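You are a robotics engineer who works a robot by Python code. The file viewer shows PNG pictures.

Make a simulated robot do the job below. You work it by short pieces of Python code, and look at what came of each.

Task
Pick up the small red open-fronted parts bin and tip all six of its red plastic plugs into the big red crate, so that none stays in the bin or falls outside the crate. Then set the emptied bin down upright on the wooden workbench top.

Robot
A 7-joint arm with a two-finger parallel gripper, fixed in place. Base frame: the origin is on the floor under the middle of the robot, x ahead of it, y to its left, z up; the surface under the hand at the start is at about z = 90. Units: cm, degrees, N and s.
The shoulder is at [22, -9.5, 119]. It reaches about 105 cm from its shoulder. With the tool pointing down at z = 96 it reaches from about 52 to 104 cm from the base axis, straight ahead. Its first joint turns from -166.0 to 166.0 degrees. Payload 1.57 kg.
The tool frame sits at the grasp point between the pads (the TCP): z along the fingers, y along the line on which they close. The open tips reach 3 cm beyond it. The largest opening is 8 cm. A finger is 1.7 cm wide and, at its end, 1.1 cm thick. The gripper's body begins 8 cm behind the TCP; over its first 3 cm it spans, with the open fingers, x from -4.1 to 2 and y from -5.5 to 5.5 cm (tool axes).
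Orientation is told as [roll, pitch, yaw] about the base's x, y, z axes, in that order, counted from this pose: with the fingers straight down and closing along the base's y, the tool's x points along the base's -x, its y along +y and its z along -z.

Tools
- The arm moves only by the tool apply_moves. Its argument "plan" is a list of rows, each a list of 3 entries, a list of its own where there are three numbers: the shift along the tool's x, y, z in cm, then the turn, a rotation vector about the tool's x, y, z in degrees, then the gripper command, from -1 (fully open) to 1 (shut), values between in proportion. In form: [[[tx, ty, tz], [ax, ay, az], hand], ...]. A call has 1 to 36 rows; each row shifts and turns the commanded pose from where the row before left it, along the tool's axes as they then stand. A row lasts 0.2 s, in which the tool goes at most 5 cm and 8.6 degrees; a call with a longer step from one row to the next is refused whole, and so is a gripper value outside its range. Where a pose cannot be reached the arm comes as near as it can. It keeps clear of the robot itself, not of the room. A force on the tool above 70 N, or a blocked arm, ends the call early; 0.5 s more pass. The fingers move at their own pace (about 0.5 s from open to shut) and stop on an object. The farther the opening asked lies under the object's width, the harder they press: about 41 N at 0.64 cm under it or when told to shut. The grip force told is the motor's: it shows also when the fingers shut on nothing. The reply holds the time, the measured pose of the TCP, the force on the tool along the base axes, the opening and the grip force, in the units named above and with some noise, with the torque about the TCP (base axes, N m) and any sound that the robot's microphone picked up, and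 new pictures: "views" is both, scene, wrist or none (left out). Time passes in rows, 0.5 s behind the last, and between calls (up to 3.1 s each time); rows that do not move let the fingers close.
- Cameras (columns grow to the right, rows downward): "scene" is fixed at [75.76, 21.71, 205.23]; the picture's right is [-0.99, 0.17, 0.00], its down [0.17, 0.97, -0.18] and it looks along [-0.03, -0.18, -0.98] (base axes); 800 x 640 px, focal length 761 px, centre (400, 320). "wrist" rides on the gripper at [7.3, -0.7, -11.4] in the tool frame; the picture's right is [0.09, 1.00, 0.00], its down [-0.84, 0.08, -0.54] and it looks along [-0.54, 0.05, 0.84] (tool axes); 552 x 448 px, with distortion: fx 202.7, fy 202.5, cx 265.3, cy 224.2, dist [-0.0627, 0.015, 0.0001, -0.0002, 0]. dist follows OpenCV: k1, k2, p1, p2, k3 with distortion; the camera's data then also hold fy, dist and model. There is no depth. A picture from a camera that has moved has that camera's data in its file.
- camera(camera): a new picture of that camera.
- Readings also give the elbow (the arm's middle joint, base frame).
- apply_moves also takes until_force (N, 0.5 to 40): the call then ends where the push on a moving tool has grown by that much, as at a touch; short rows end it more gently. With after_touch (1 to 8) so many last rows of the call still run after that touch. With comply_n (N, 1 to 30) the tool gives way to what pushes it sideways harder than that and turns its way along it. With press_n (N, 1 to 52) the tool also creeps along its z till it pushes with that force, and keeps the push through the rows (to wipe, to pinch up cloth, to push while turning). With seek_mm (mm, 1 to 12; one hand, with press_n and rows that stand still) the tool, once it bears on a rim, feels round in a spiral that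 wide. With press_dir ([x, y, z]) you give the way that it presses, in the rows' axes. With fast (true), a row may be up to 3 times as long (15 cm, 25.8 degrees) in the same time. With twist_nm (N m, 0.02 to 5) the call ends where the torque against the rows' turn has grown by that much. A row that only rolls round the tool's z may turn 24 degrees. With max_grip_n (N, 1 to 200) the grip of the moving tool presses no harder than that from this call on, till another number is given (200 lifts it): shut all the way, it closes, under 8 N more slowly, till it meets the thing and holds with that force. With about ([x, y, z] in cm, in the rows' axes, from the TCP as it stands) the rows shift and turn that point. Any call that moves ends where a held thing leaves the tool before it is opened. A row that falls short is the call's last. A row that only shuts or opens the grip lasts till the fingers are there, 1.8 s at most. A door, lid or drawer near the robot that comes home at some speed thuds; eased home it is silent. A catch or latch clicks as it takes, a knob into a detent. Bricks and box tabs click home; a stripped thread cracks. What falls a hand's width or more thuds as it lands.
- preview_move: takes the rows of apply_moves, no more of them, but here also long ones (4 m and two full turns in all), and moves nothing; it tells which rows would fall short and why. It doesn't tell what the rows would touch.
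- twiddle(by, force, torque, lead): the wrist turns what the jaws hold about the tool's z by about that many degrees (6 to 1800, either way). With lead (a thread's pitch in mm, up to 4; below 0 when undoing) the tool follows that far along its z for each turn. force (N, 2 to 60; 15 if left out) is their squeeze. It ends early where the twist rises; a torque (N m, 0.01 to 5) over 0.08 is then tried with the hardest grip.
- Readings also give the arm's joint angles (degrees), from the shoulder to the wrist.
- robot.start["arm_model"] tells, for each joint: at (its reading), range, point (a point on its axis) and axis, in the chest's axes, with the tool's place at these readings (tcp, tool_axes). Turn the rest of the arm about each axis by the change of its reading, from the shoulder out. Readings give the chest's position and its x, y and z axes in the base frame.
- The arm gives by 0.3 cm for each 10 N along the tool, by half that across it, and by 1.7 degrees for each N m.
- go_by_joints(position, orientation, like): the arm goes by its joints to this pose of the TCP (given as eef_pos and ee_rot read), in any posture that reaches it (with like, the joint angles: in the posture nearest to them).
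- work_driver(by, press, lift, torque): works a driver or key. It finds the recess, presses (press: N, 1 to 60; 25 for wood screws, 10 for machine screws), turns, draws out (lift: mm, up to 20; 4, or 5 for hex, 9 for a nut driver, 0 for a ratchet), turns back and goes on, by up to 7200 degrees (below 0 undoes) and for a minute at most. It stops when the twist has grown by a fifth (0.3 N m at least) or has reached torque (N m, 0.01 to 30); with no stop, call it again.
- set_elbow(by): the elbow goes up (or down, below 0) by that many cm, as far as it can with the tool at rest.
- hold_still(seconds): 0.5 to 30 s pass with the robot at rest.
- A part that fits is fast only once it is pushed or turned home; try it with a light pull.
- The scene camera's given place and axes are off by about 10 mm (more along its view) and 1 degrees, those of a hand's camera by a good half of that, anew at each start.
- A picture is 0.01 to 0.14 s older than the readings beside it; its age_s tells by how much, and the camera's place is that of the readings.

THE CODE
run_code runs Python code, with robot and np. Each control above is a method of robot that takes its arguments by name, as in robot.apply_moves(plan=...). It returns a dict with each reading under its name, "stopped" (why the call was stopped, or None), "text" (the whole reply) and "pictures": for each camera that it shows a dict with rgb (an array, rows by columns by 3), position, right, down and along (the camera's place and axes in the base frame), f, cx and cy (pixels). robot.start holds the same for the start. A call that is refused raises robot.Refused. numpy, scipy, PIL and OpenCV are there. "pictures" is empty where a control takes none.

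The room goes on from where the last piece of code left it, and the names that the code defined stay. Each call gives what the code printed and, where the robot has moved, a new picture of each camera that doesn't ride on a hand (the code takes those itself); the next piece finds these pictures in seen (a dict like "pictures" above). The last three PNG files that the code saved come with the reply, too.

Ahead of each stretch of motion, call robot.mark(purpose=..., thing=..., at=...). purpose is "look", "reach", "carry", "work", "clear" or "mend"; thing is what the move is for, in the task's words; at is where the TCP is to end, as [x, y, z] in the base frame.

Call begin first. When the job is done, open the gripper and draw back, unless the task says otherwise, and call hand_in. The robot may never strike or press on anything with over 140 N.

Request:
begin()

```text
The code runs in /workdir/runs/start0.
clock: 0.0
eef_pos: [57.02, 16.3, 145.24]
ee_rot: [0.0, 0.0, 0.1]
wrist_force: [-0.2, 0.7, -0.9]
torque: [0.01, -0.03, -0.04]
gripper_width: 7.97
finger_force: 0.1
joint angles: [-36.2, 1.2, 0.4, 86.9, -36.7, 112.2, -0.1]
elbow: [25.74, -6.54, 162.39]
chest position: [22.15, -0.07, 118.96]
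chest axes: [[1.0, 0.0, -0.0008], [0.0, 1.0, 0.0002], [0.0008, -0.0002, 1.0]]
at 0 s; pictures: scene
```

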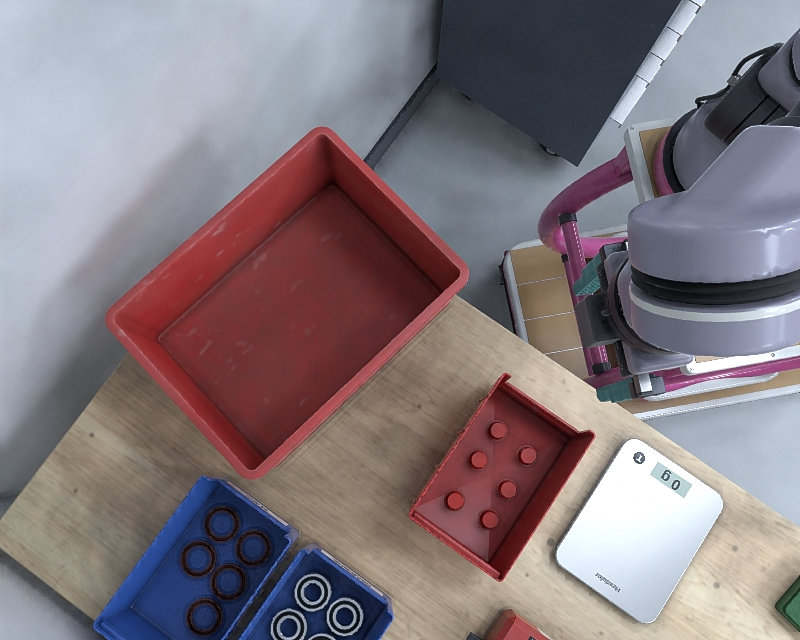

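```python
import pprint
s=robot.start
for k,v in s.items():
    if k not in('pictures',): print(k, ':', v)
for c,p in s['pictures'].items():
    print(c,{k:v for k,v in p.items() if k!='rgb'})
from PIL import Image
r=robot.camera(camera='wrist')
print(r['text'])
p=r['pictures']['wrist']
print({k:v for k,v in p.items() if k!='rgb'})
W0=p
S0=s['pictures']['scene']
Image.fromarray(p['rgb']).resize((1104,896),Image.LANCZOS).save('w0.png')
Image.fromarray(S0['rgb']).crop((380,340,640,620)).resize((1040,1120),Image.LANCZOS).save('s0c.png')
```

```text
stopped : None
text : clock: 0.0
eef_pos: [57.02, 16.3, 145.24]
ee_rot: [0.0, 0.0, 0.1]
wrist_force: [-0.2, 0.7, -0.9]
torque: [0.01, -0.03, -0.04]
gripper_width: 7.97
finger_force: 0.1
joint angles: [-36.2, 1.2, 0.4, 86.9, -36.7, 112.2, -0.1]
elbow: [25.74, -6.54, 162.39]
chest position: [22.15, -0.07, 118.96]
chest axes: [[1.0, 0.0, -0.0008], [0.0, 1.0, 0.0002], [0.0008, -0.0002, 1.0]]
clock : 0.0
eef_pos : [57.02, 16.3, 145.24]
ee_rot : [0.0, 0.0, 0.1]
wrist_force : [-0.2, 0.7, -0.9]
torque : [0.01, -0.03, -0.04]
gripper_width : 7.97
finger_force : 0.1
joint angles : [-36.2, 1.2, 0.4, 86.9, -36.7, 112.2, -0.1]
elbow : [25.74, -6.54, 162.39]
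chest position : [22.15, -0.07, 118.96]
chest axes : [[1.0, 0.0, -0.0008], [0.0, 1.0, 0.0002], [0.0008, -0.0002, 1.0]]
arm_model : {'at': [-36.21, 1.21, 0.36, 86.85, -36.69, 112.25, -0.11], 'range': [[-164.0, 164.0], [-84.0, 118.0], [-147.0, 147.0], [2.0, 147.0], [-164.0, 164.0], [-164.0, 164.0], [-172.0, 172.0]], 'point': [[-0.08, -9.48, -14.93], [-0.09, -9.48, 0.07], [0.12, -9.31, 13.1], [3.87, -6.51, 43.43], [13.66, 0.75, 47.91], [34.69, 16.36, 48.81], [34.7, 16.35, 41.81]], 'axis': [[0.0008, -0.0002, -1.0], [-0.5907, 0.8069, -0.0006], [0.0163, 0.0127, 0.9998], [-0.5958, 0.8031, -0.0005], [0.8027, 0.5954, 0.0343], [0.0022, 0.8659, -0.5002], [0.0008, -0.0001, -1.0]], 'slides': [False, False, False, False, False, False, False], 'tcp': [34.71, 16.35, 26.31], 'tool_axes': [[-1.0, 0.0001, -0.0008], [0.0001, 1.0, -0.0001], [0.0008, -0.0001, -1.0]]}
scene {'position': array([ 75.76,  21.71, 205.23]), 'right': array([-0.9852,  0.1715,  0.    ]), 'down': array([ 0.1685,  0.9683, -0.1845]), 'along': array([-0.0316, -0.1817, -0.9828]), 'f': 761.2, 'cx': 400.0, 'cy': 320.0, 'age_s': 0.091}
wrist {'position': array([ 49.5 ,  15.67, 156.56]), 'right': array([-0.0918,  0.9958,  0.001 ]), 'down': array([0.8373, 0.0767, 0.5414]), 'along': array([ 0.5391,  0.0506, -0.8407]), 'f': 202.7, 'cx': 265.3, 'cy': 224.2, 'fy': 202.5, 'dist': array([-0.0627,  0.015 ,  0.0001, -0.0002,  0.    ]), 'model': 'radial', 'age_s': 0.037}
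taken
{'position': array([ 49.5 ,  15.67, 156.56]), 'right': array([-0.0918,  0.9958,  0.001 ]), 'down': array([0.8373, 0.0767, 0.5414]), 'along': array([ 0.5391,  0.0506, -0.8407]), 'f': 202.7, 'cx': 265.3, 'cy': 224.2, 'fy': 202.5, 'dist': array([-0.0627,  0.015 ,  0.0001, -0.0002,  0.    ]), 'model': 'radial', 'age_s': 0.037}
at 0 s; pictures: w0.png, s0c.png
```

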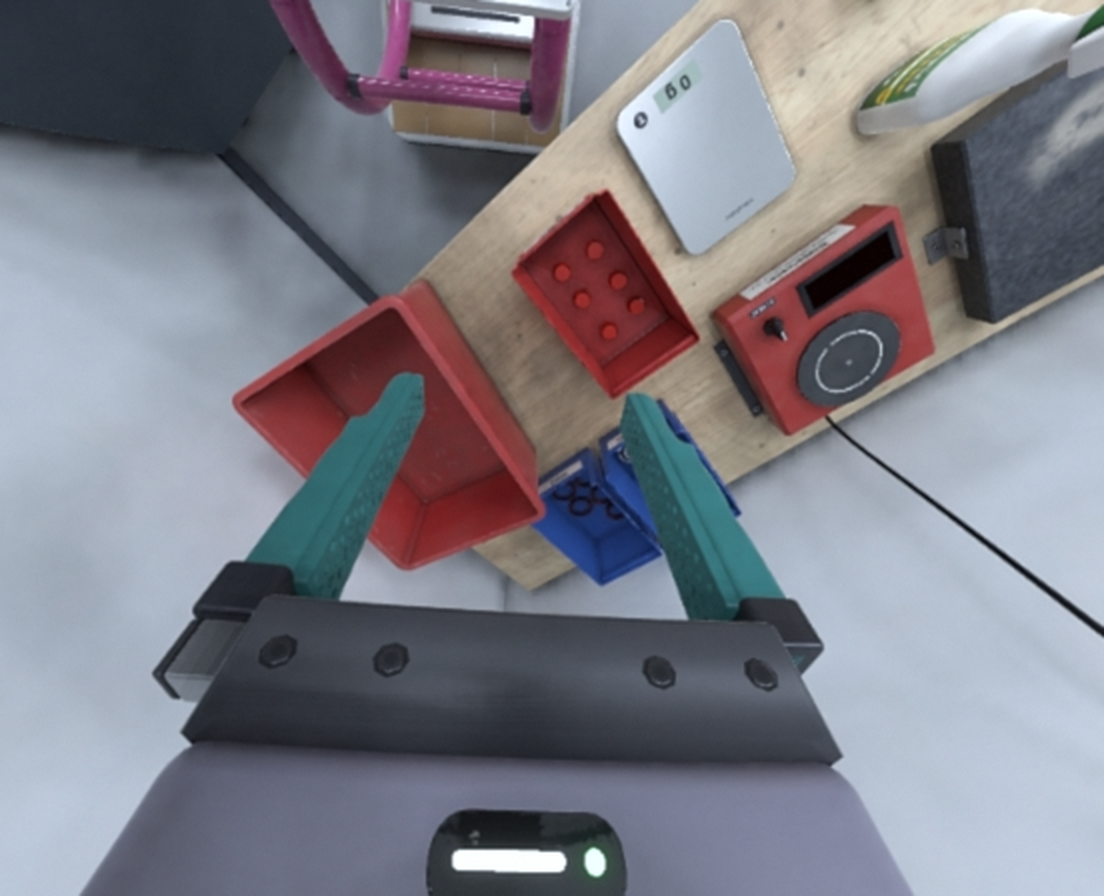

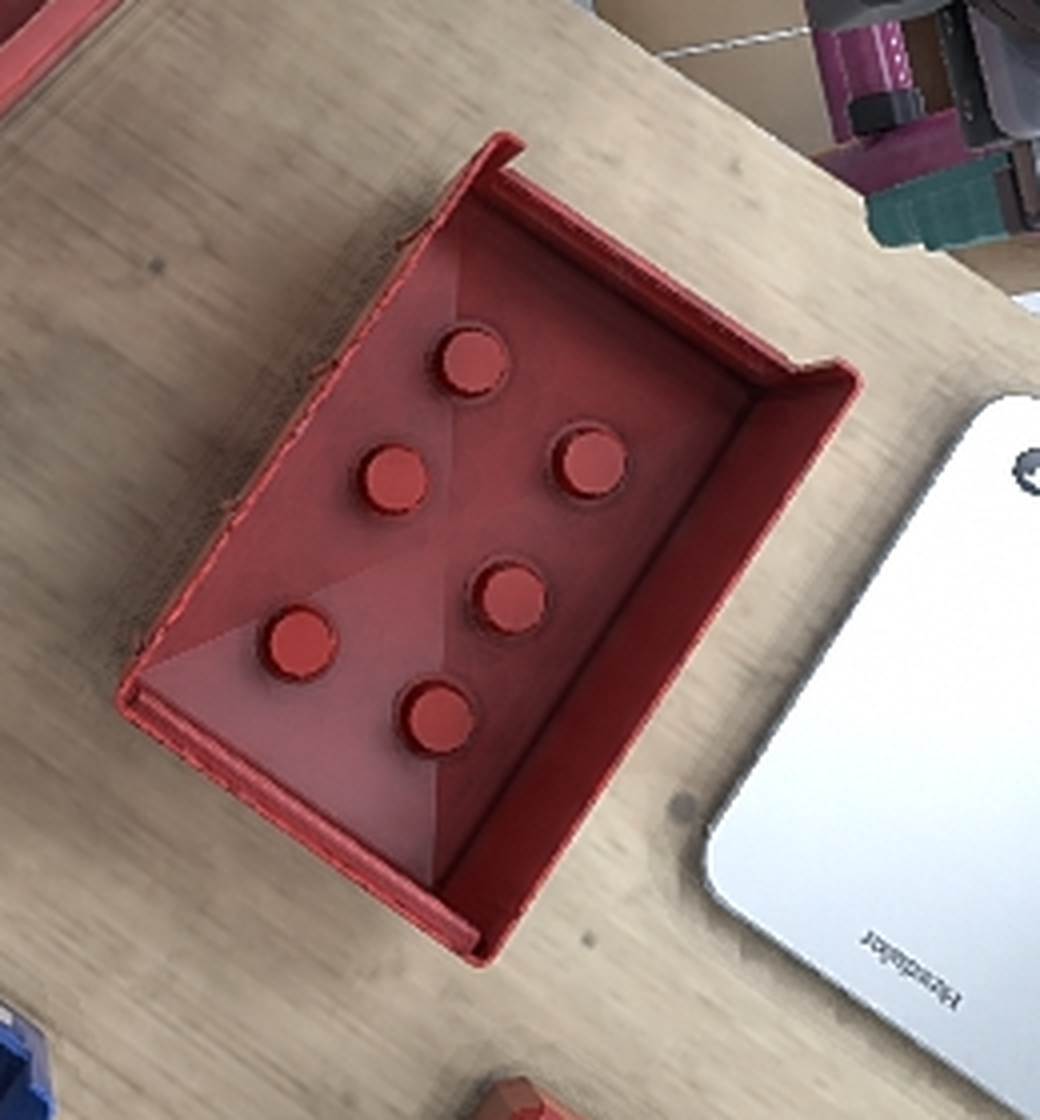

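```python
import cv2
from PIL import ImageDraw
def crop(p,box,sc,name,grid=10,gamma=1.0):
    a=p['rgb'].astype(float)/255
    a=(a**gamma*255).astype(np.uint8)
    im=Image.fromarray(a).crop(box).resize(((box[2]-box[0])*sc,(box[3]-box[1])*sc),Image.BICUBIC)
    d=ImageDraw.Draw(im)
    if grid:
        for x in range((box[0]//grid+1)*grid,box[2],grid):
            X=(x-box[0]+0.5)*sc; d.line([(X,0),(X,8)],fill=(255,255,0)); d.text((X+2,8),str(x),fill=(255,255,0))
        for y in range((box[1]//grid+1)*grid,box[3],grid):
            Y=(y-box[1]+0.5)*sc; d.line([(0,Y),(8,Y)],fill=(255,255,0)); d.text((10,Y-5),str(y),fill=(255,255,0))
    im.save(name)
def avg(cam,n=6):
    ps=[robot.camera(camera=cam)['pictures'][cam] for i in range(n)]
    q=dict(ps[-1]); q['rgb']=np.mean([p['rgb'].astype(float) for p in ps],0).round().astype(np.uint8)
    return q
W0=avg('wrist'); S0=avg('scene')
crop(W0,(245,85,365,205),9,'a.png',gamma=0.75)
crop(W0,(105,130,285,295),6,'b.png',gamma=0.8)
crop(S0,(395,360,615,595),5,'c.png',gamma=0.75)
```

```text
at 0 s; pictures: a.png, b.png, c.png
```

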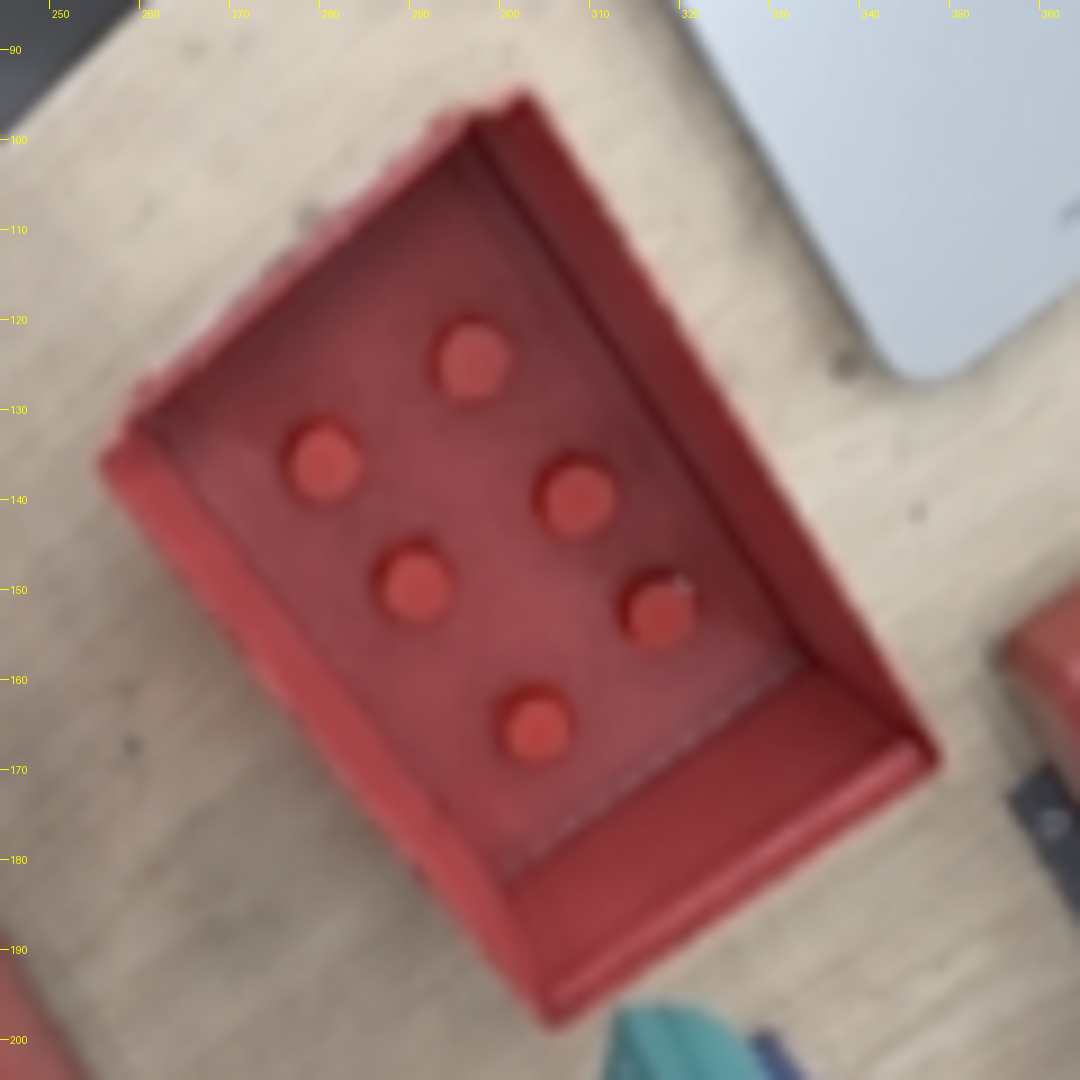

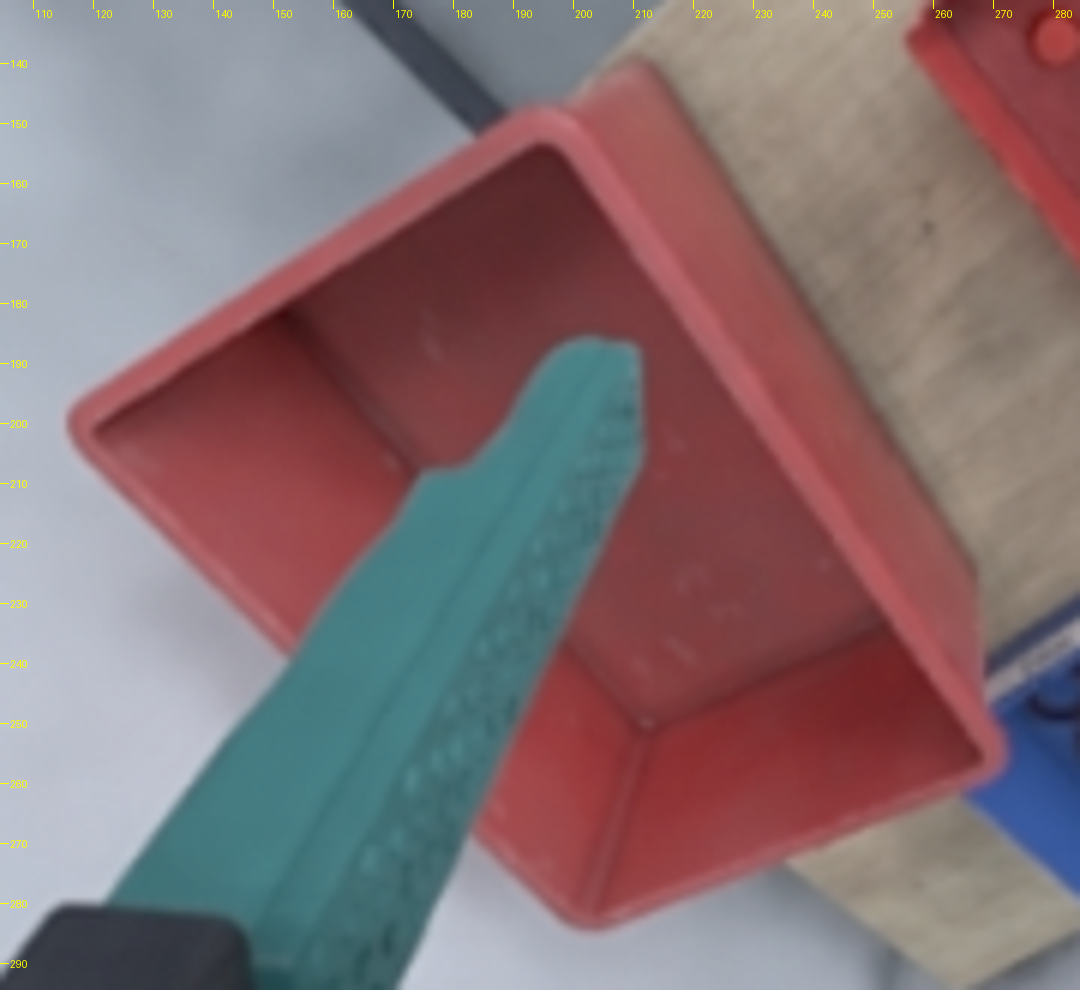

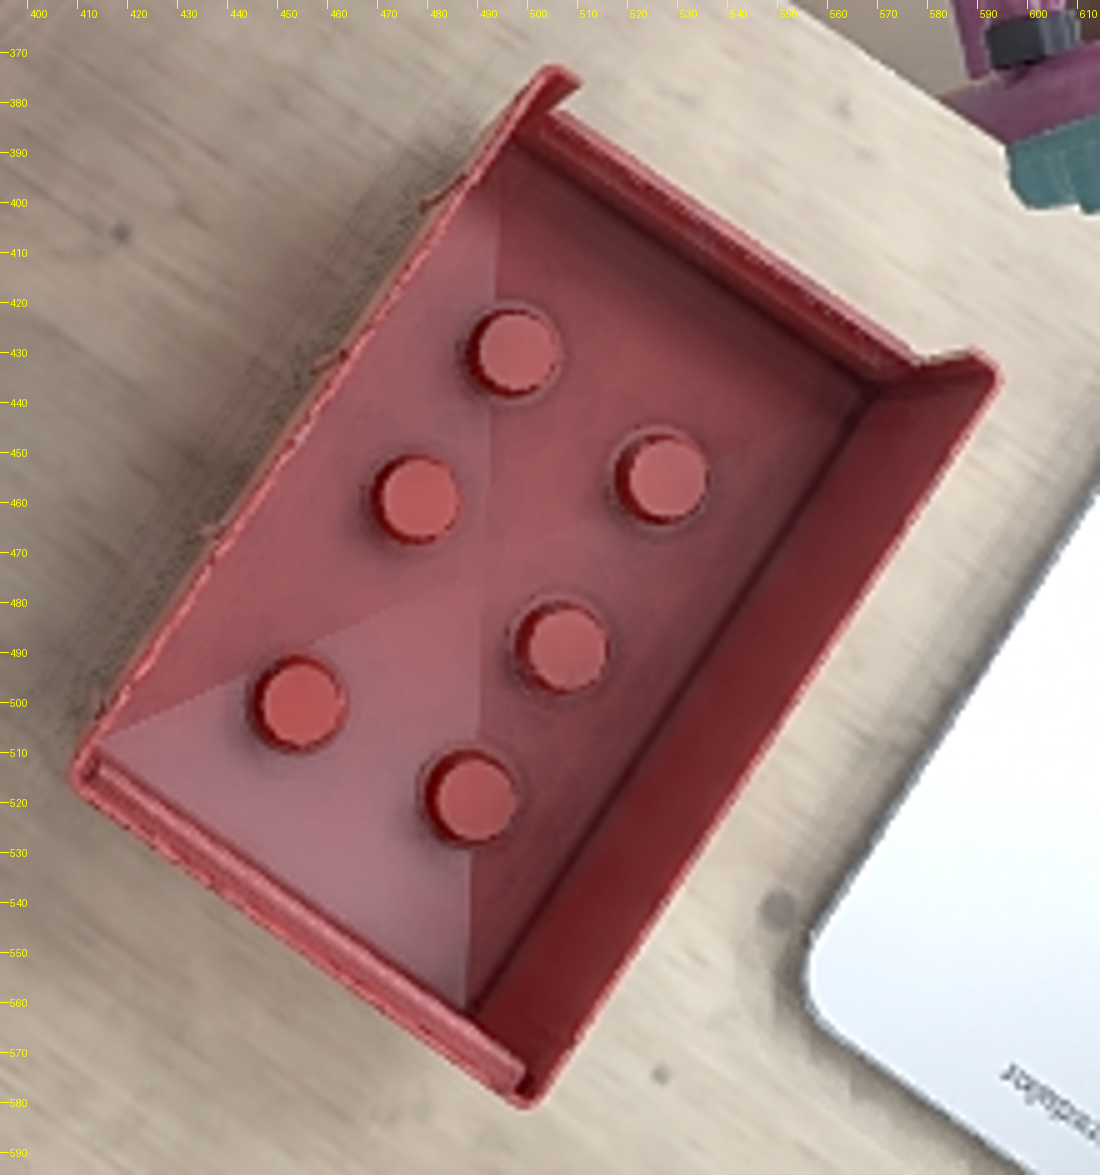

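```python
from scipy.spatial.transform import Rotation as Rot
np.set_printoptions(precision=2,suppress=True,linewidth=150)
def ray(p,u,v):
    if 'dist' in p:
        K=np.array([[p['f'],0,p['cx']],[0,p['fy'],p['cy']],[0,0,1]])
        x,y=cv2.undistortPoints(np.array([[[u,v]]],float),K,np.array(p['dist'],float))[0,0]
    else: x,y=(u-p['cx'])/p['f'],(v-p['cy'])/p['f']
    d=x*p['right']+y*p['down']+p['along']; return np.array(p['position'],float),d/np.linalg.norm(d)
def proj(p,P):
    d=np.atleast_2d(P)-p['position']; x=d@p['right']/(d@p['along']); y=d@p['down']/(d@p['along'])
    if 'dist' in p:
        r2=x*x+y*y;k=p['dist'];s=1+k[0]*r2+k[1]*r2*r2
        return np.c_[p['cx']+p['f']*x*s,p['cy']+p['fy']*y*s]
    return np.c_[p['cx']+p['f']*x,p['cy']+p['f']*y]
def tri(*obs):
    A=np.zeros((3,3));b=np.zeros(3);rs=[ray(p,*uv) for p,uv in obs]
    for o,d in rs:
        M=np.eye(3)-np.outer(d,d);A+=M;b+=M@o
    P=np.linalg.solve(A,b)
    return P,[round(float(np.linalg.norm(np.cross(P-o,d))),2) for o,d in rs]
def onz(p,u,v,z):
    o,d=ray(p,u,v);return o+d*(z-o[2])/d[2]
sc=lambda X,Y:(395+X/5-.5,360+Y/5-.5)
wa=lambda X,Y:(245+X/9-.5,85+Y/9-.5)
wb=lambda X,Y:(105+X/6-.5,130+Y/6-.5)
M={'A':(sc(549,67),wa(100,460)),'B':(sc(1001,378),wa(527,90)),'C':(sc(530,1106),wa(942,762)),'D':(sc(71,778),wa(553,1028)),
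'p1':(sc(517,351),wa(325,465)),'p2':(sc(668,478),wa(473,362)),'p3':(sc(420,498),wa(416,590)),'p4':(sc(568,648),wa(579,502)),'p5':(sc(302,702),wa(538,731)),'p6':(sc(477,797),wa(660,616)),
'k1':(sc(121,233),wa(132,746)),'k2':(sc(779,911),wa(846,365)),'k3':(sc(660,1075),wa(917,513)),
'floorB':(sc(868,395),wa(470,140)),'floorC':(sc(468,1015),wa(812,655)),'lipB':(sc(918,362),wa(470,110)),
'c1':((322,127),wb(68,420)),'c2':((469,275),wb(545,105)),'c3':((252,478),wb(1003,760)),'c4':((106,319),wb(595,930)),
'cf4':((158,337),wb(647,725)),'cf1':((333,182),wb(285,310)),'tc':((-1,545),(266,295))}
for k,(a,b) in M.items():
    print(k,*tri((S0,a),(W0,b)))
crop(S0,(90,110,490,500),3,'a.png',grid=20,gamma=0.8)
```

```text
A [58.98 12.98 98.57] [1.02, 1.02]
B [ 48.74  23.48 101.87] [1.07, 1.07]
C [ 64.9   39.53 101.98] [0.97, 0.97]
D [ 75.39  29.58 100.66] [1.0, 1.0]
p1 [60.03 20.42 89.62] [1.08, 1.08]
p2 [56.32 24.84 90.52] [1.11, 1.11]
p3 [63.77 24.14 90.31] [1.05, 1.05]
p4 [60.27 29.1  91.17] [1.1, 1.1]
p5 [68.28 29.31 90.63] [1.06, 1.06]
p6 [63.72 32.74 91.21] [1.05, 1.05]
k1 [71.24 14.63 86.6 ] [0.97, 0.97]
k2 [55.34 37.48 90.09] [1.13, 1.13]
k3 [59.7  41.38 89.89] [1.07, 1.07]
floorB [50.02 23.51 91.33] [1.19, 1.19]
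floorC [64.9  38.89 89.86] [1.14, 1.14]
lipB [49.29 22.82 95.38] [1.21, 1.21]
c1 [ 78.76 -26.37 103.57] [0.24, 0.24]
c2 [ 62.06  -1.47 102.86] [0.35, 0.35]
c3 [ 94.55  21.16 105.91] [0.84, 0.84]
c4 [111.11  -2.66 105.69] [0.86, 0.86]
cf4 [109.84  -3.14  87.42] [0.75, 0.75]
cf1 [ 79.08 -23.93  86.95] [0.75, 0.75]
tc [135.64  23.67  89.47] [0.38, 0.38]
at 0 s; pictures: a.png
```

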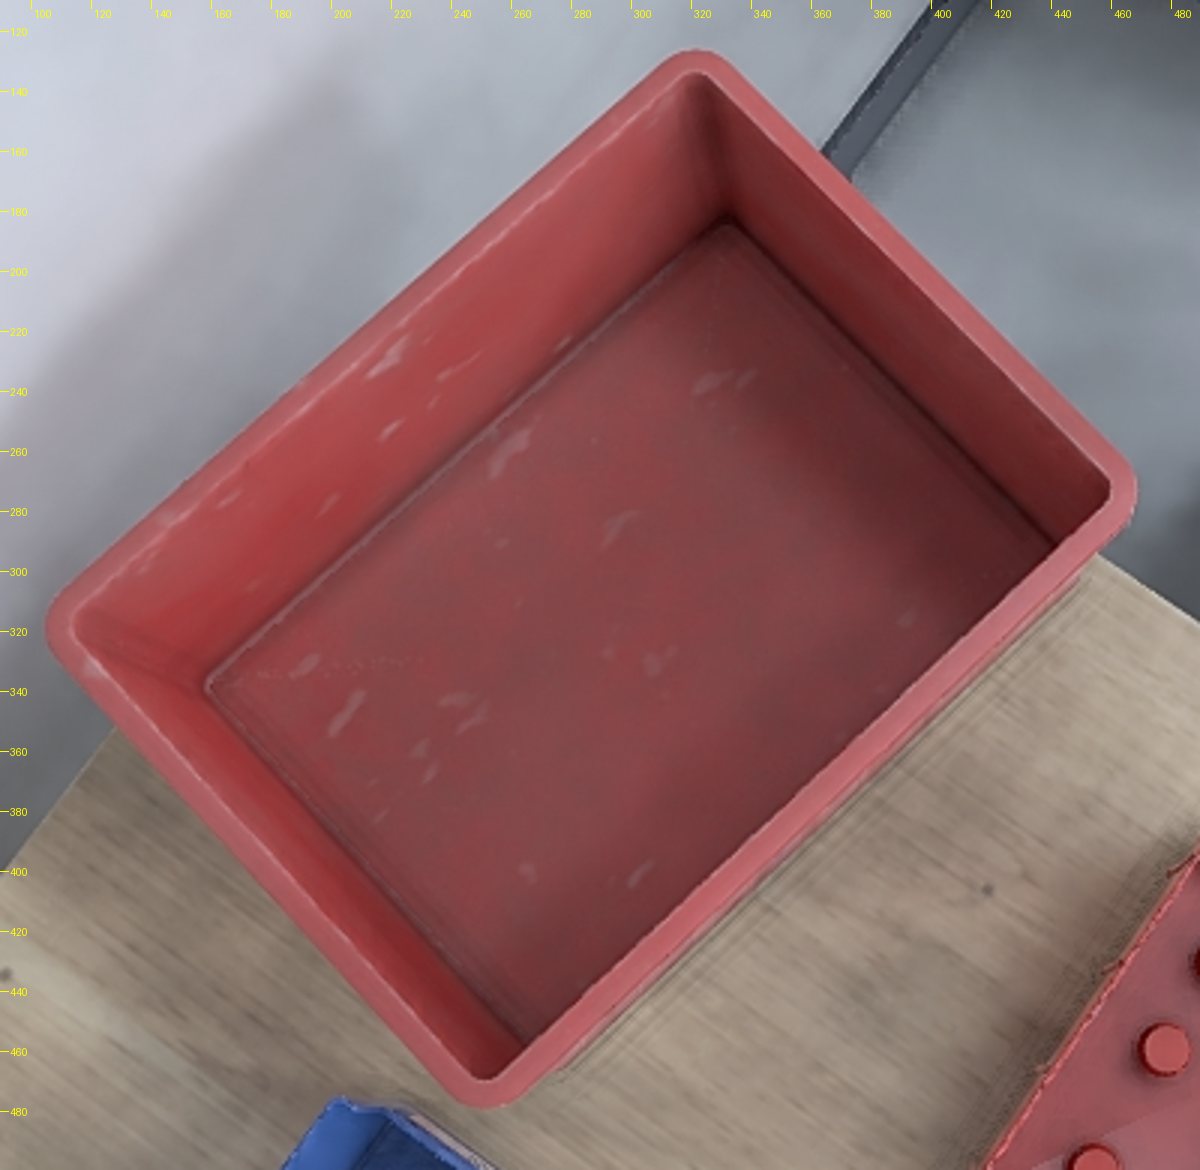

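```python
crop(S0,(560,240,670,420),6,'a.png',grid=10,gamma=0.7)
crop(W0,(160,170,380,320),5,'b.png',grid=10,gamma=0.8)
tips=np.array([[57.02+dx,16.3+dy,142.24] for dy in(-5.1,-4,4,5.1) for dx in(-.85,.85)])
print(np.c_[tips,proj(S0,tips),proj(W0,tips)])
Image.fromarray((255*(W0['rgb']/255.)**0.6).astype(np.uint8)).resize((1104,896),Image.BICUBIC).save('c.png')
```

```text
[[ 56.17  11.2  142.24 606.71 298.07 199.05 191.47]
 [ 57.87  11.2  142.24 587.08 301.44 200.74 210.8 ]
 [ 56.17  12.3  142.24 609.58 310.63 213.39 192.6 ]
 [ 57.87  12.3  142.24 589.9  314.02 214.3  211.85]
 [ 56.17  20.3  142.24 631.07 404.33 315.95 201.17]
 [ 57.87  20.3  142.24 610.95 407.88 311.37 219.52]
 [ 56.17  21.4  142.24 634.1  417.56 329.51 202.37]
 [ 57.87  21.4  142.24 613.92 421.13 324.24 220.55]]
at 0 s; pictures: a.png, b.png, c.png
```

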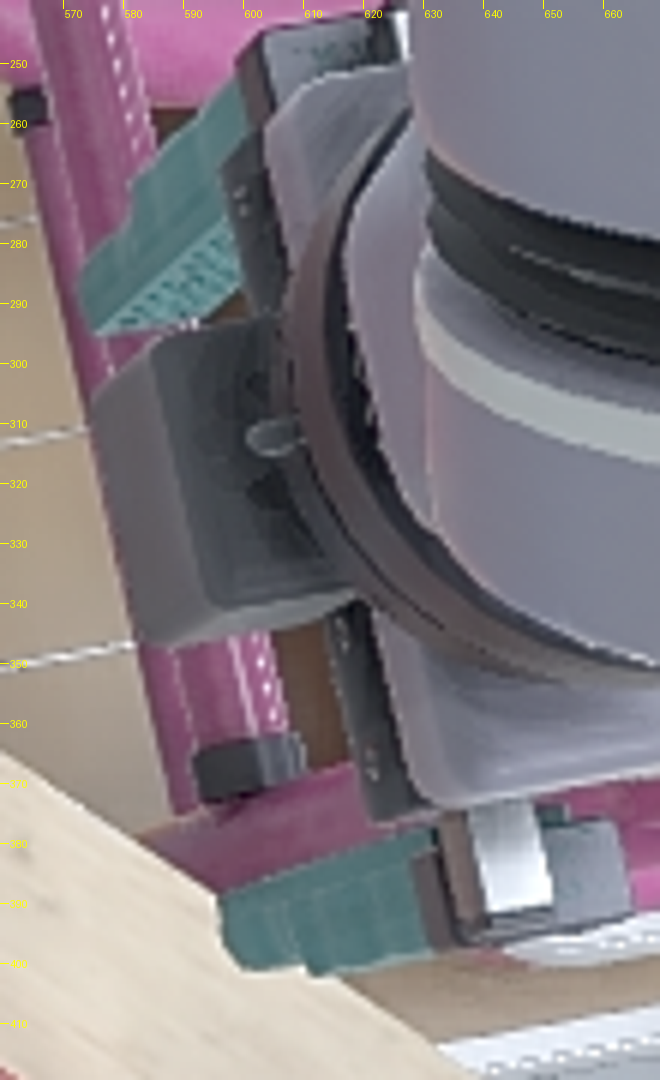

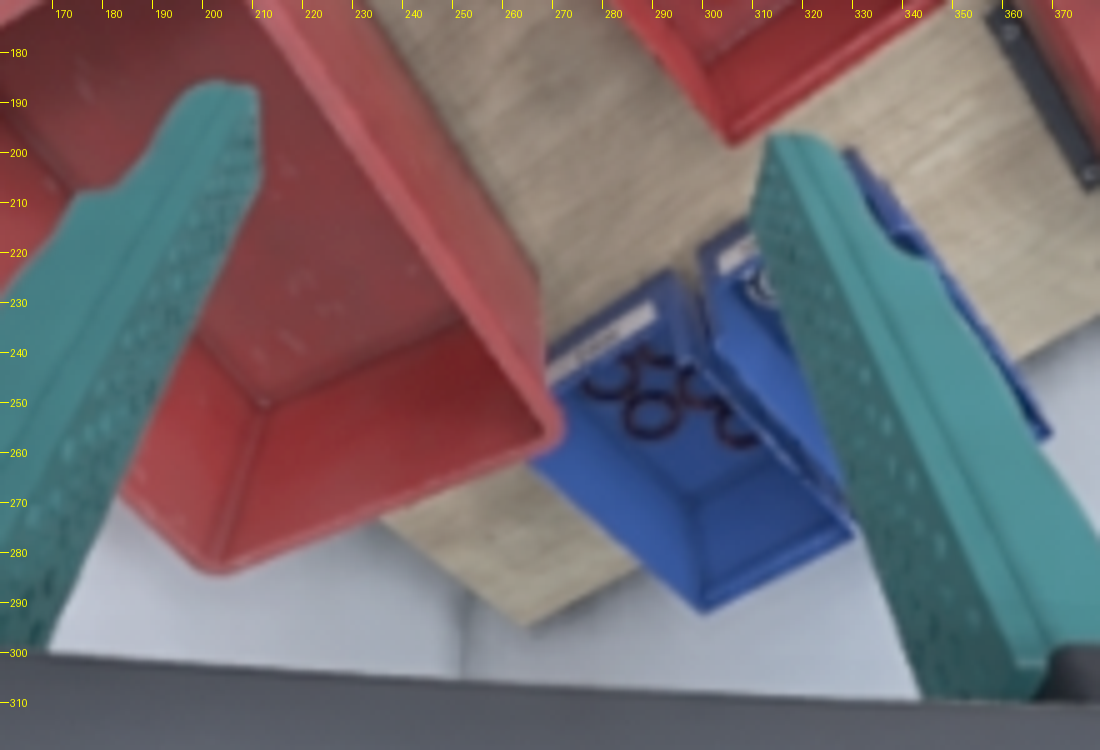

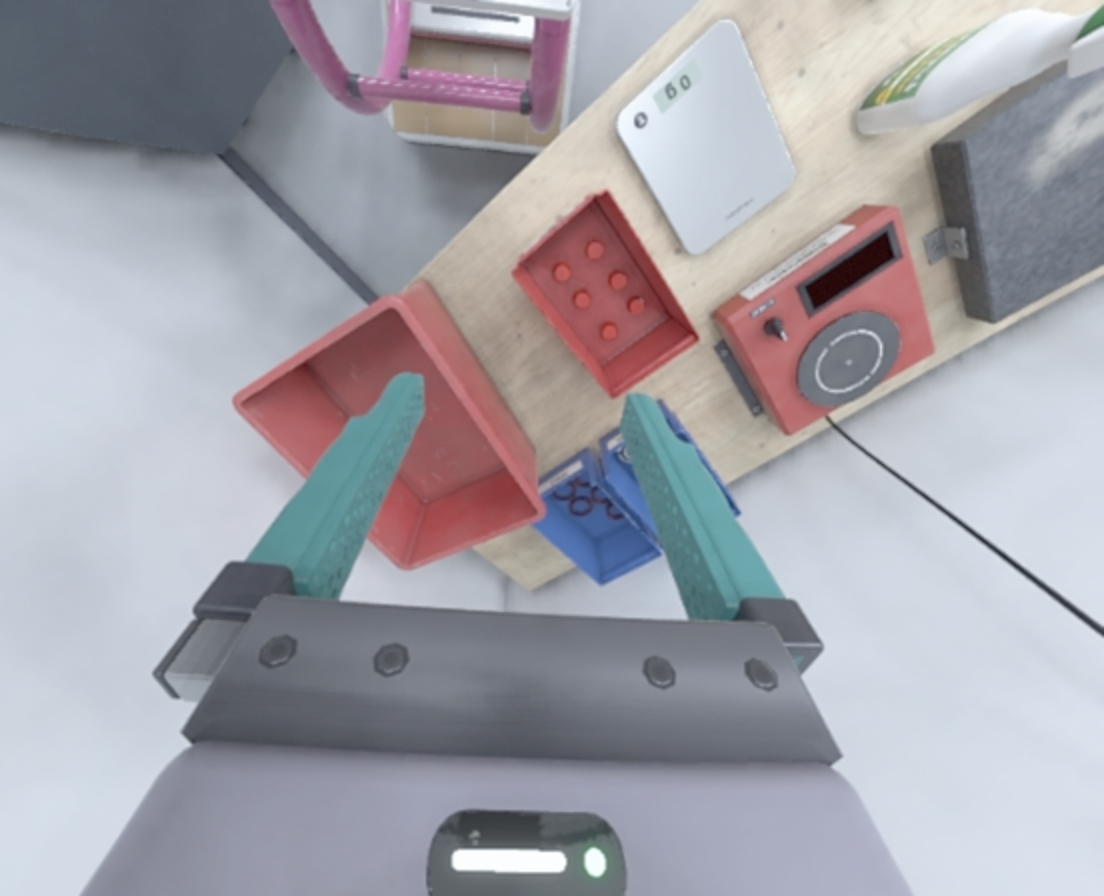

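```python
from scipy.optimize import least_squares
def adj(p,x):
    q=dict(p);Rm=Rot.from_rotvec(np.radians(x[3:6])).as_matrix()
    q['position']=np.array(p['position'])+x[:3]
    for k in('right','down','along'):q[k]=Rm@p[k]
    return q
M['btn']=((638.5,457.5),(320,60))
names=list(M)
known_s=[([57.87,12.315,142.24],(575,294.8)),([57.87,20.285,142.24],(595.7,388.5))]
known_w=[([56.17,12.315,142.24],(211,187)),([57.87,12.315,142.24],(211.7,206.5)),([56.17,20.285,142.24],(313,196.3)),([57.87,20.285,142.24],(309.3,214))]
groups=[['A','B','C','D'],['p1','p2','p3','p4','p5','p6'],['k1','k2','k3','tc'],['c1','c2','c3','c4'],['cf1','cf4']]
wt={'tc':3,'cf1':3,'lipB':3,'floorB':2,'floorC':2,'c1':2,'c2':2,'c3':2,'c4':2,'cf4':2}
def res(x):
    S=adj(S0,x[:6]);W=adj(W0,x[6:12]);P=dict(zip(names,x[12:].reshape(-1,3)));r=[]
    r+=list(x[:3]/1.0)+list(x[3:6]/0.8)+list(x[6:9]/0.4)+list(x[9:12]/0.5)
    for k in names:
        w=wt.get(k,1)
        r+=list((proj(S,P[k])[0]-M[k][0])/(0.7*w))+list((proj(W,P[k])[0]-M[k][1])/(0.4*w))
    for X,uv in known_s:r+=list((proj(S,np.array(X))[0]-uv)/2)
    for X,uv in known_w:r+=list((proj(W,np.array(X))[0]-uv)/1.5)
    for g in groups:
        z=np.array([P[k][2] for k in g]);r+=list((z-z.mean())/0.1)
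    r.append((P['k1'][2]-90)/1.0)
    return np.array(r)
x0=np.r_[np.zeros(12),np.concatenate([tri((S0,M[k][0]),(W0,M[k][1]))[0] for k in names])]
sol=least_squares(res,x0);x=sol.x
print(x[:6],x[6:12],sol.cost)
P=dict(zip(names,x[12:].reshape(-1,3)));Sx=x[:6].copy();Wx=x[6:12].copy()
S=adj(S0,Sx);W=adj(W0,Wx)
for k in names:print(k,P[k],proj(S,P[k])[0]-M[k][0],proj(W,P[k])[0]-M[k][1])
for a,b in['AB','BC','CD','DA']:
    d=P[b]-P[a];print(a,b,np.linalg.norm(d),np.degrees(np.arctan2(d[1],d[0])))
for a,b in[('c1','c2'),('c2','c3'),('c3','c4'),('c4','c1')]:
    d=P[b]-P[a];print(a,b,np.linalg.norm(d),np.degrees(np.arctan2(d[1],d[0])))
print('cab',tri((S,(438,66)),(W,(111,76))))
```

```text
[-0.5   1.2  -0.03  0.42  0.3  -0.32] [ 0.34  0.19  0.18  0.15 -0.03  0.1 ] 10.466913808478477
A [ 58.62  14.39 102.32] [0.32 0.18] [-0.16  0.15]
B [ 48.48  24.67 102.35] [-0.51  0.03] [ 0.08 -0.24]
C [ 64.61  40.69 102.34] [-0.35 -0.14] [ 0.17 -0.17]
D [ 74.76  30.5  102.32] [ 0.2  -0.02] [-0.02  0.16]
p1 [59.65 21.58 92.4 ] [0.11 0.03] [-0.04  0.06]
p2 [56.04 25.94 92.4 ] [ 0.07 -0.07] [0.03 0.05]
p3 [63.32 25.23 92.4 ] [-0.14 -0.02] [ 0.04 -0.08]
p4 [59.92 30.2  92.41] [-0.09  0.09] [-0.04 -0.07]
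p5 [67.78 30.32 92.4 ] [0.07 0.  ] [-0.02  0.04]
p6 [63.35 33.8  92.4 ] [-0.12 -0.14] [ 0.12 -0.03]
k1 [70.39 15.98 90.13] [ 0.02 -0.03] [0.02 0.02]
k2 [55.02 38.8  90.13] [0.17 0.09] [-0.1   0.07]
k3 [59.41 42.65 90.13] [ 0.04 -0.08] [0.05 0.05]
floorB [49.82 24.68 92.68] [0.23 0.27] [-0.21  0.06]
floorC [64.57 40.01 90.54] [0.29 0.28] [-0.27  0.1 ]
lipB [49.08 24.   96.55] [0.37 0.43] [-0.32  0.1 ]
c1 [ 77.18 -22.64 107.61] [ 0.48 -0.38] [0.16 0.34]
c2 [ 61.43   0.97 107.62] [-0.01 -2.38] [1.31 0.13]
c3 [ 93.35  22.18 107.62] [-0.05  0.  ] [ 0.01 -0.06]
c4 [109.13  -1.08 107.63] [-0.08  1.09] [-0.93 -0.25]
cf4 [107.38  -1.14  91.03] [0.34 0.23] [-0.27  0.38]
cf1 [ 77.6  -20.71  91.04] [-1.38  1.47] [-0.75 -1.06]
tc [134.22  24.87  90.14] [-0.99 -0.68] [ 0.97 -1.39]
btn [40.25 29.15 92.52] [0.1  0.07] [-0.06  0.03]
A B 14.439528367639193 134.57715289548247
B C 22.73105769272294 44.81408888383099
C D 14.383767876476847 -45.11260794071459
D A 22.809238616090365 -135.04614348170338
c1 c2 28.377810232038765 123.70266107958022
c2 c3 38.319293292952295 33.59913712171146
c3 c4 28.10536355723478 -55.843875846535354
c4 c1 38.54220854211838 -145.99394406589147
cab (array([ 45.24, -80.01,   8.53]), [1.17, 1.17])
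at 0 s; pictures: none, as the robot has not moved
```

```python
am=robot.start['arm_model']
q0=np.array(am['at']);pts=np.array(am['point']);axs=np.array(am['axis']);axs=axs/np.linalg.norm(axs,axis=1)[:,None]
chest=np.array(robot.start['chest position']);CA=np.array(robot.start['chest axes']).T
rng=np.array(am['range'])
def fk(q):
    Rm=np.eye(3);t=np.zeros(3);PP=[];AA=[]
    for i in range(7):
        PP.append(Rm@pts[i]+t);AA.append(Rm@axs[i])
        Ri=Rot.from_rotvec(axs[i]*np.radians(q[i]-q0[i])).as_matrix()
        t=Rm@(pts[i]-Ri@pts[i])+t;Rm=Rm@Ri
    p=Rm@np.array(am['tcp'])+t;T=Rm@np.array(am['tool_axes']).T
    return chest+CA@p,CA@T,chest+np.array(PP)@CA.T,np.array(AA)@CA.T
def ik(p,T,q):
    q=q.copy()
    for it in range(40):
        pc,Tc,PP,AA=fk(q)
        e=np.r_[(p-pc)/30,Rot.from_matrix(T@Tc.T).as_rotvec()]
        if np.linalg.norm(e)<1e-4:break
        J=np.r_[np.cross(AA,pc-PP).T/30,AA.T]
        q+=np.degrees(J.T@np.linalg.solve(J@J.T+1e-4*np.eye(6),e));q=np.clip(q,rng[:,0],rng[:,1])
    return q,np.linalg.norm(e)
R0=np.diag([-1.,1,-1])
def Rz(a):return Rot.from_euler('z',a,degrees=True).as_matrix()
def Ry(a):return Rot.from_euler('y',a,degrees=True).as_matrix()
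def pose_of(r):return np.array(r['eef_pos'],float),Rot.from_euler('xyz',r['ee_rot'],degrees=True).as_matrix()@R0
# bin frame: origin front-bottom-centre, x toward its back, z up
yaw0=44.9;ctr=np.mean([P[k] for k in'ABCD'],0);ZT=90.1
B0=Rz(yaw0);O0=np.r_[ctr[:2],ZT]-B0@np.array([11.4,0,0])
print(O0)
for uv in[sc(100,705),sc(207,532),sc(320,365),sc(425,205)]:
    print([B0.T@(onz(S,*uv,z)-O0) for z in(91,101)])
for nm,uv in dict(lipA=sc(555,108),lipB=sc(918,362)).items():print(nm,[B0.T@(onz(S,*uv,z)-O0) for z in(95,96.5)])
for nm,uv in dict(flA=sc(512,135),flB=sc(868,395),flC=sc(468,1015)).items():print(nm,[B0.T@(onz(S,*uv,z)-O0) for z in(90.4,92.7)])
CC=np.mean([P[k] for k in('c1','c2','c3','c4')],0);CR=Rz(33.8);print(CC)
from scipy.spatial.transform import Slerp
def seg(a,b,n):
    sl=Slerp([0,1],Rot.from_matrix([a[1],b[1]]))
    return[(a[0]+(b[0]-a[0])*t,sl(t).as_matrix()) for t in np.linspace(0,1,n+1)[1:]]
for side in(-1,1):
  for yawp in(45,34,60):
    al=35;g=np.array([11.5,side*7.1,10.0]);Tg=Ry(al)@R0
    def tool(O,B):return O+B@g,B@Tg
    G=tool(O0,B0);pre=(G[0]-G[1][:,2]*9,G[1])
    lipb=np.array([0,0,6.4])
    def pour(th,lip):
        B=Rz(yawp)@Ry(-th);return tool(lip-B@lipb,B)
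    keys=[pose_of(robot.start),pre,G,tool(O0+[0,0,21],B0),pour(0,CC+Rz(yawp)@[-3,0,0]+[0,0,10]),pour(60,CC+[0,0,6]),pour(95,CC+Rz(yawp)@[3,0,0]+[0,0,3]),pour(130,CC+Rz(yawp)@[4,0,0]+[0,0,3])]
    q=q0.copy();print('side',side,'yaw',yawp)
    for a,b in zip(keys,keys[1:]):
        for p,T in seg(a,b,10):q,e=ik(p,T,q)
        print('  ',b[0],q.round(),round(e,3),fk(q)[2][3].round())
```

```text
[53.54 19.52 90.1 ]
[array([21.17, -7.07,  0.9 ]), array([20.88, -7.58, 10.9 ])]
[array([15.28, -7.31,  0.9 ]), array([15.5, -7.8, 10.9])]
[array([ 9.34, -7.31,  0.9 ]), array([10.08, -7.8 , 10.9 ])]
[array([ 3.62, -7.39,  0.9 ]), array([ 4.86, -7.88, 10.9 ])]
lipA [array([-0.38, -6.06,  4.9 ]), array([-0.14, -6.15,  6.4 ])]
lipB [array([-0.27,  6.53,  4.9 ]), array([-0.02,  6.26,  6.4 ])]
flA [array([ 0.28, -6.38,  0.3 ]), array([ 0.63, -6.51,  2.6 ])]
flB [array([0.66, 6.64, 0.3 ]), array([1.  , 6.25, 2.6 ])]
flC [array([22.29,  6.71,  0.3 ]), array([22.2 ,  6.32,  2.6 ])]
[ 85.27  -0.14 107.62]
side -1 yaw 45
   [ 70.36  26.25 107.47] [-36.  54.   5.  66. -46. 117. -43.] 0.0 [ 52.  13. 141.]
   [ 66.7  22.6 100.1] [-34.  53.   6.  81. -38.  98. -32.] 0.0 [ 53.  12. 142.]
   [ 66.7  22.6 121.1] [-35.  39.   4.  73. -53. 129. -52.] 0.0 [ 47.   8. 150.]
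   [ 96.3    0.85 121.22] [-164.  -84.  147.    2.  164. -164.  172.] 2.248 [ 63. -24. 120.]
   [ 92.15  -3.3  125.38] [-164.  -67.  147.    2.  164. -164.  172.] 3.105 [ 61. -23. 133.]
   [ 89.17  -6.29 121.76] [-164.  -84. -147.    2. -164.  164. -172.] 2.401 [ 65. -19. 120.]
   [ 85.94  -9.51 117.12] [-164.  -84. -147.    2. -164.  164. -172.] 2.399 [ 65. -19. 120.]
side -1 yaw 34
   [ 70.36  26.25 107.47] [-36.  54.   5.  66. -46. 117. -43.] 0.0 [ 52.  13. 141.]
   [ 66.7  22.6 100.1] [-34.  53.   6.  81. -38.  98. -32.] 0.0 [ 53.  12. 142.]
   [ 66.7  22.6 121.1] [-35.  39.   4.  73. -53. 129. -52.] 0.0 [ 47.   8. 150.]
   [ 96.29  -1.27 121.22] [-164.  -80. -147.    2. -164.  164. -172.] 1.471 [ 64. -19. 123.]
   [ 91.42  -4.56 125.38] [-164.  -84. -147.    2. -164.  164. -172.] 2.091 [ 65. -19. 120.]
   [ 87.92  -6.92 121.76] [-164.  -84. -147.    2. -164.  164. -172.] 2.454 [ 65. -19. 120.]
   [ 84.14  -9.47 117.12] [-164.  -84. -147.    2. -164.  164. -172.] 2.476 [ 65. -19. 120.]
side -1 yaw 60
   [ 70.36  26.25 107.47] [-36.  54.   5.  66. -46. 117. -43.] 0.0 [ 52.  13. 141.]
   [ 66.7  22.6 100.1] [-34.  53.   6.  81. -38.  98. -32.] 0.0 [ 53.  12. 142.]
   [ 66.7  22.6 121.1] [-35.  39.   4.  73. -53. 129. -52.] 0.0 [ 47.   8. 150.]
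   [ 95.67   3.67 121.22] [-164.  -84. -147.    2. -164.  164. -172.] 1.729 [ 65. -19. 120.]
   [ 92.74  -1.41 125.38] [-164.  -84. -147.    2. -164.  164. -172.] 2.09 [ 65. -19. 120.]
   [ 90.63  -5.07 121.76] [-164.  -84. -147.    2. -161.  164. -172.] 2.409 [ 65. -19. 120.]
   [ 88.35  -9.02 117.12] [-164.  -84. -147.    2. -164.  164. -172.] 2.386 [ 65. -19. 120.]
side 1 yaw 45
   [ 60.33  36.31 107.47] [-44.  54.   9.  67. -42. 116. -31.] 0.0 [ 48.  17. 142.]
   [ 56.68  32.66 100.1 ] [-43.  53.  10.  82. -34.  97. -20.] 0.0 [ 49.  16. 142.]
   [ 56.68  32.66 121.1 ] [-43.  39.  11.  74. -48. 128. -37.] 0.0 [ 44.  12. 150.]
   [ 86.26  10.89 121.22] [ 147.  -60.  143.   41. -113. -147.  172.] 0.355 [ 56.  10. 138.]
   [ 82.11   6.74 125.38] [118. -50.  91.  97. -76. -95. 128.] 0.0 [ 41.  18. 147.]
   [ 79.13   3.76 121.76] [121. -42. 100. 125. -40. -93.  88.] 0.0 [ 41.  14. 151.]
   [ 75.9    0.53 117.12] [ 157.  -41.  144.  136.    5. -135.   73.] 0.0 [ 52.   0. 150.]
side 1 yaw 34
   [ 60.33  36.31 107.47] [-44.  54.   9.  67. -42. 116. -31.] 0.0 [ 48.  17. 142.]
   [ 56.68  32.66 100.1 ] [-43.  53.  10.  82. -34.  97. -20.] 0.0 [ 49.  16. 142.]
   [ 56.68  32.66 121.1 ] [-43.  39.  11.  74. -48. 128. -37.] 0.0 [ 44.  12. 150.]
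   [ 88.35  10.5  121.22] [-164.  -26. -147.   68.  164. -164.  172.] 1.963 [ 44. -14. 157.]
   [ 83.48   7.22 125.38] [-159.  -25. -134.   94.  164.  -52.  172.] 0.476 [ 43. -15. 157.]
   [ 79.98   4.86 121.76] [-131.  -26. -115.  127.  157.   16.  164.] 0.0 [ 39. -23. 157.]
   [ 76.2    2.31 117.12] [-130.  -53. -123.  140.  122.   76.  128.] 0.0 [ 48. -35. 143.]
side 1 yaw 60
   [ 60.33  36.31 107.47] [-44.  54.   9.  67. -42. 116. -31.] 0.0 [ 48.  17. 142.]
   [ 56.68  32.66 100.1 ] [-43.  53.  10.  82. -34.  97. -20.] 0.0 [ 49.  16. 142.]
   [ 56.68  32.66 121.1 ] [-43.  39.  11.  74. -48. 128. -37.] 0.0 [ 44.  12. 150.]
   [ 83.37  10.77 121.22] [-25.  51.   1.  51. -72. 137. -87.] 0.0 [ 55.   6. 143.]
   [ 80.44   5.69 125.38] [ 16.  21.  30.  97.  -4.  56. -70.] 0.0 [ 41. -13. 158.]
   [ 78.33   2.03 121.76] [  56.   33.   63.  119.   53.   31. -125.] 0.0 [ 39. -28. 155.]
   [ 76.05  -1.92 117.12] [  71.   80.   78.  126.   68.   25. -170.] 0.0 [ 40. -49. 125.]
at 0 s; pictures: none, as the robot has not moved
```

```python
lipb=np.array([0,0,6.4])
def mkkeys(side,al,yawp,s=11.5,th_end=130,off=(0,0)):
    g=np.array([s,side*7.1,10.0]);Tg=Ry(al)@R0
    tool=lambda O,B:(O+B@g,B@Tg)
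    G=tool(O0,B0);pre=(G[0]-G[1][:,2]*9,G[1])
    def pour(th,lip,yw=yawp):
        B=Rz(yw)@Ry(-th);return tool(lip-B@lipb,B)
    C=CC+np.r_[off,0];b=Rz(yawp)[:,0]
    return [pose_of(robot.start),pre,G,tool(O0+[0,0,21],B0),pour(20,C-b*5+[0,0,10]),pour(60,C-b*1+[0,0,6]),pour(95,C+b*2+[0,0,4]),pour(th_end,C+b*3+[0,0,4])]
for side in(-1,1):
 for al in(25,35):
  for yawp in(34,45,60,75,90,105):
    keys=mkkeys(side,al,yawp);q=q0.copy();Q=[q];E=0
    for a,b in zip(keys,keys[1:]):
        for p,T in seg(a,b,10):q,e=ik(p,T,q);Q.append(q);E=max(E,e)
    Q=np.array(Q);d=np.abs(np.diff(Q[30:],axis=0))
    print(side,al,yawp,'err',round(E,3),'trav',d.sum(0).round(),round(d.sum()),'over',Q[40].round(),'end',Q[-1].round(),fk(q)[2][3].round())
```

```text
-1 25 34 err 0.005 trav [107. 130. 106. 109. 155. 157. 107.] 870 over [ -6.  46.  -1.  48. -37. 110. -64.] end [  73.  118.   99.  125.   16.  -15. -122.] [ 37. -45.  99.]
-1 25 45 err 0.0 trav [106. 109.  95. 104. 127. 133. 144.] 818 over [ -7.  47.   1.  46. -40. 110. -73.] end [  72.  103.   90.  115.   61.   11. -167.] [ 39. -49. 109.]
-1 25 60 err 0.0 trav [ 96.  72.  66.  91.  97.  84. 132.] 638 over [ -8.  48.   4.  45. -42. 110. -85.] end [  62.   77.   68.  101.   49.   53. -161.] [ 45. -46. 127.]
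-1 25 75 err 0.0 trav [ 85.  56.  55.  72.  80.  62. 116.] 526 over [ -8.  47.   7.  47. -44. 107. -96.] end [  51.   74.   59.   85.   33.   77. -153.] [ 51. -40. 129.]
-1 25 90 err 0.0 trav [ 74.  46.  48.  47.  67.  42. 108.] 433 over [  -8.   45.   10.   51.  -44.  104. -106.] end [  40.   76.   53.   66.   19.  101. -150.] [ 57. -34. 127.]
-1 25 105 err 0.0 trav [ 61.  48.  44.  38.  51.  46. 112.] 400 over [  -8.   42.   13.   57.  -44.   99. -116.] end [  27.   82.   49.   41.    2.  131. -154.] [ 62. -26. 122.]
-1 35 34 err 0.0 trav [109. 128. 105. 138. 140. 180. 113.] 912 over [ -8.  56.  -3.  31. -56. 136. -80.] end [  74.  103.   94.  126.   16.  -20. -106.] [ 37. -49. 109.]
-1 35 45 err 0.0 trav [108. 113.  99. 130. 119. 153. 134.] 856 over [ -9.  56.  -2.  30. -58. 135. -88.] end [  73.   97.   91.  117.   36.    2. -133.] [ 39. -50. 114.]
-1 35 60 err 0.0 trav [ 99.  78.  75. 108. 104. 106. 130.] 700 over [-11.  54.   1.  33. -58. 128. -96.] end [  65.   77.   73.  102.   40.   41. -144.] [ 44. -46. 128.]
-1 35 75 err 0.0 trav [ 88.  55.  58.  78.  89.  73. 109.] 550 over [ -12.   51.    5.   40.  -57.  119. -101.] end [  53.   71.   61.   85.   27.   70. -142.] [ 50. -41. 131.]
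-1 35 90 err 0.0 trav [76. 41. 50. 45. 75. 52. 94.] 432 over [ -12.   47.    9.   49.  -56.  110. -106.] end [  41.   73.   54.   66.   13.   96. -144.] [ 56. -35. 129.]
-1 35 105 err 0.0 trav [62. 41. 45. 32. 59. 57. 99.] 395 over [ -11.   42.   13.   57.  -55.  101. -112.] end [  27.   79.   49.   41.   -4.  127. -151.] [ 62. -26. 124.]
1 25 34 err 0.0 trav [109. 127. 106.  91. 190. 168. 113.] 903 over [-15.  36.   2.  66. -33.  99. -47.] end [ 66. 111.  88. 140.  -9. -43. -84.] [ 42. -45. 103.]
1 25 45 err 0.811 trav [220.  61. 208.  79. 161. 202. 153.] 1084 over [-14.  33.   4.  71. -34.  96. -55.] end [  39.   45.   34.  135.   90.   99. -172.] [ 49. -29. 147.]
1 25 60 err 0.041 trav [116.  93.  76.  61. 132. 121. 146.] 744 over [-13.  30.   7.  77. -34.  92. -67.] end [  73.   90.   79.  126.   62.   29. -172.] [ 39. -50. 119.]
1 25 75 err 0.0 trav [103.  59.  48.  43.  97.  75. 144.] 570 over [-11.  27.   9.  83. -34.  88. -79.] end [  59.   63.   55.  113.   46.   76. -172.] [ 45. -42. 136.]
1 25 90 err 0.0 trav [ 91.  51.  31.  27.  74.  63. 144.] 482 over [ -8.  24.  11.  88. -34.  84. -93.] end [  48.   60.   42.   99.   28.  104. -172.] [ 50. -37. 138.]
1 25 105 err 0.0 trav [ 84.  57.  29.  25.  54.  75. 144.] 469 over [  -5.   21.   13.   92.  -33.   81. -108.] end [  41.   65.   40.   82.    9.  125. -172.] [ 54. -34. 135.]
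1 35 34 err 0.0 trav [109. 121. 101. 106. 169. 181. 109.] 896 over [-16.  43.   3.  56. -46. 118. -56.] end [ 66.  98.  89. 142.   5. -49. -79.] [ 44. -47. 113.]
1 35 45 err 0.596 trav [182.  58. 165.  90. 172. 198. 158.] 1023 over [-16.  39.   5.  62. -46. 113. -61.] end [   1.   33.  -10.  137.   89.  114. -172.] [ 49. -11. 153.]
1 35 60 err 0.027 trav [115.  82.  71.  67. 132. 128. 144.] 739 over [-15.  34.   7.  71. -47. 105. -70.] end [  72.   75.   75.  127.   69.   31. -172.] [ 39. -48. 130.]
1 35 75 err 0.0 trav [ 97.  51.  36.  46. 102.  85. 136.] 552 over [-14.  30.  10.  79. -47.  98. -79.] end [  53.   51.   45.  114.   48.   80. -172.] [ 46. -37. 144.]
1 35 90 err 0.0 trav [ 90.  50.  29.  29.  82.  75. 130.] 485 over [-11.  25.  12.  86. -46.  90. -89.] end [  47.   55.   40.   99.   27.   98. -167.] [ 49. -35. 141.]
1 35 105 err 0.0 trav [ 84.  57.  27.  29.  64.  86. 131.] 479 over [  -8.   22.   14.   92.  -45.   83. -100.] end [  41.   61.   38.   82.    7.  120. -168.] [ 54. -33. 137.]
at 0 s; pictures: none, as the robot has not moved
```

```python
S0=avg('scene',10);S=adj(S0,Sx)
crop(S0,(400,365,520,525),8,'a.png',grid=10,gamma=0.8)
crop(S0,(85,465,405,640),4,'b.png',grid=20,gamma=0.7)
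```

```text
at 0 s; pictures: a.png, b.png
```

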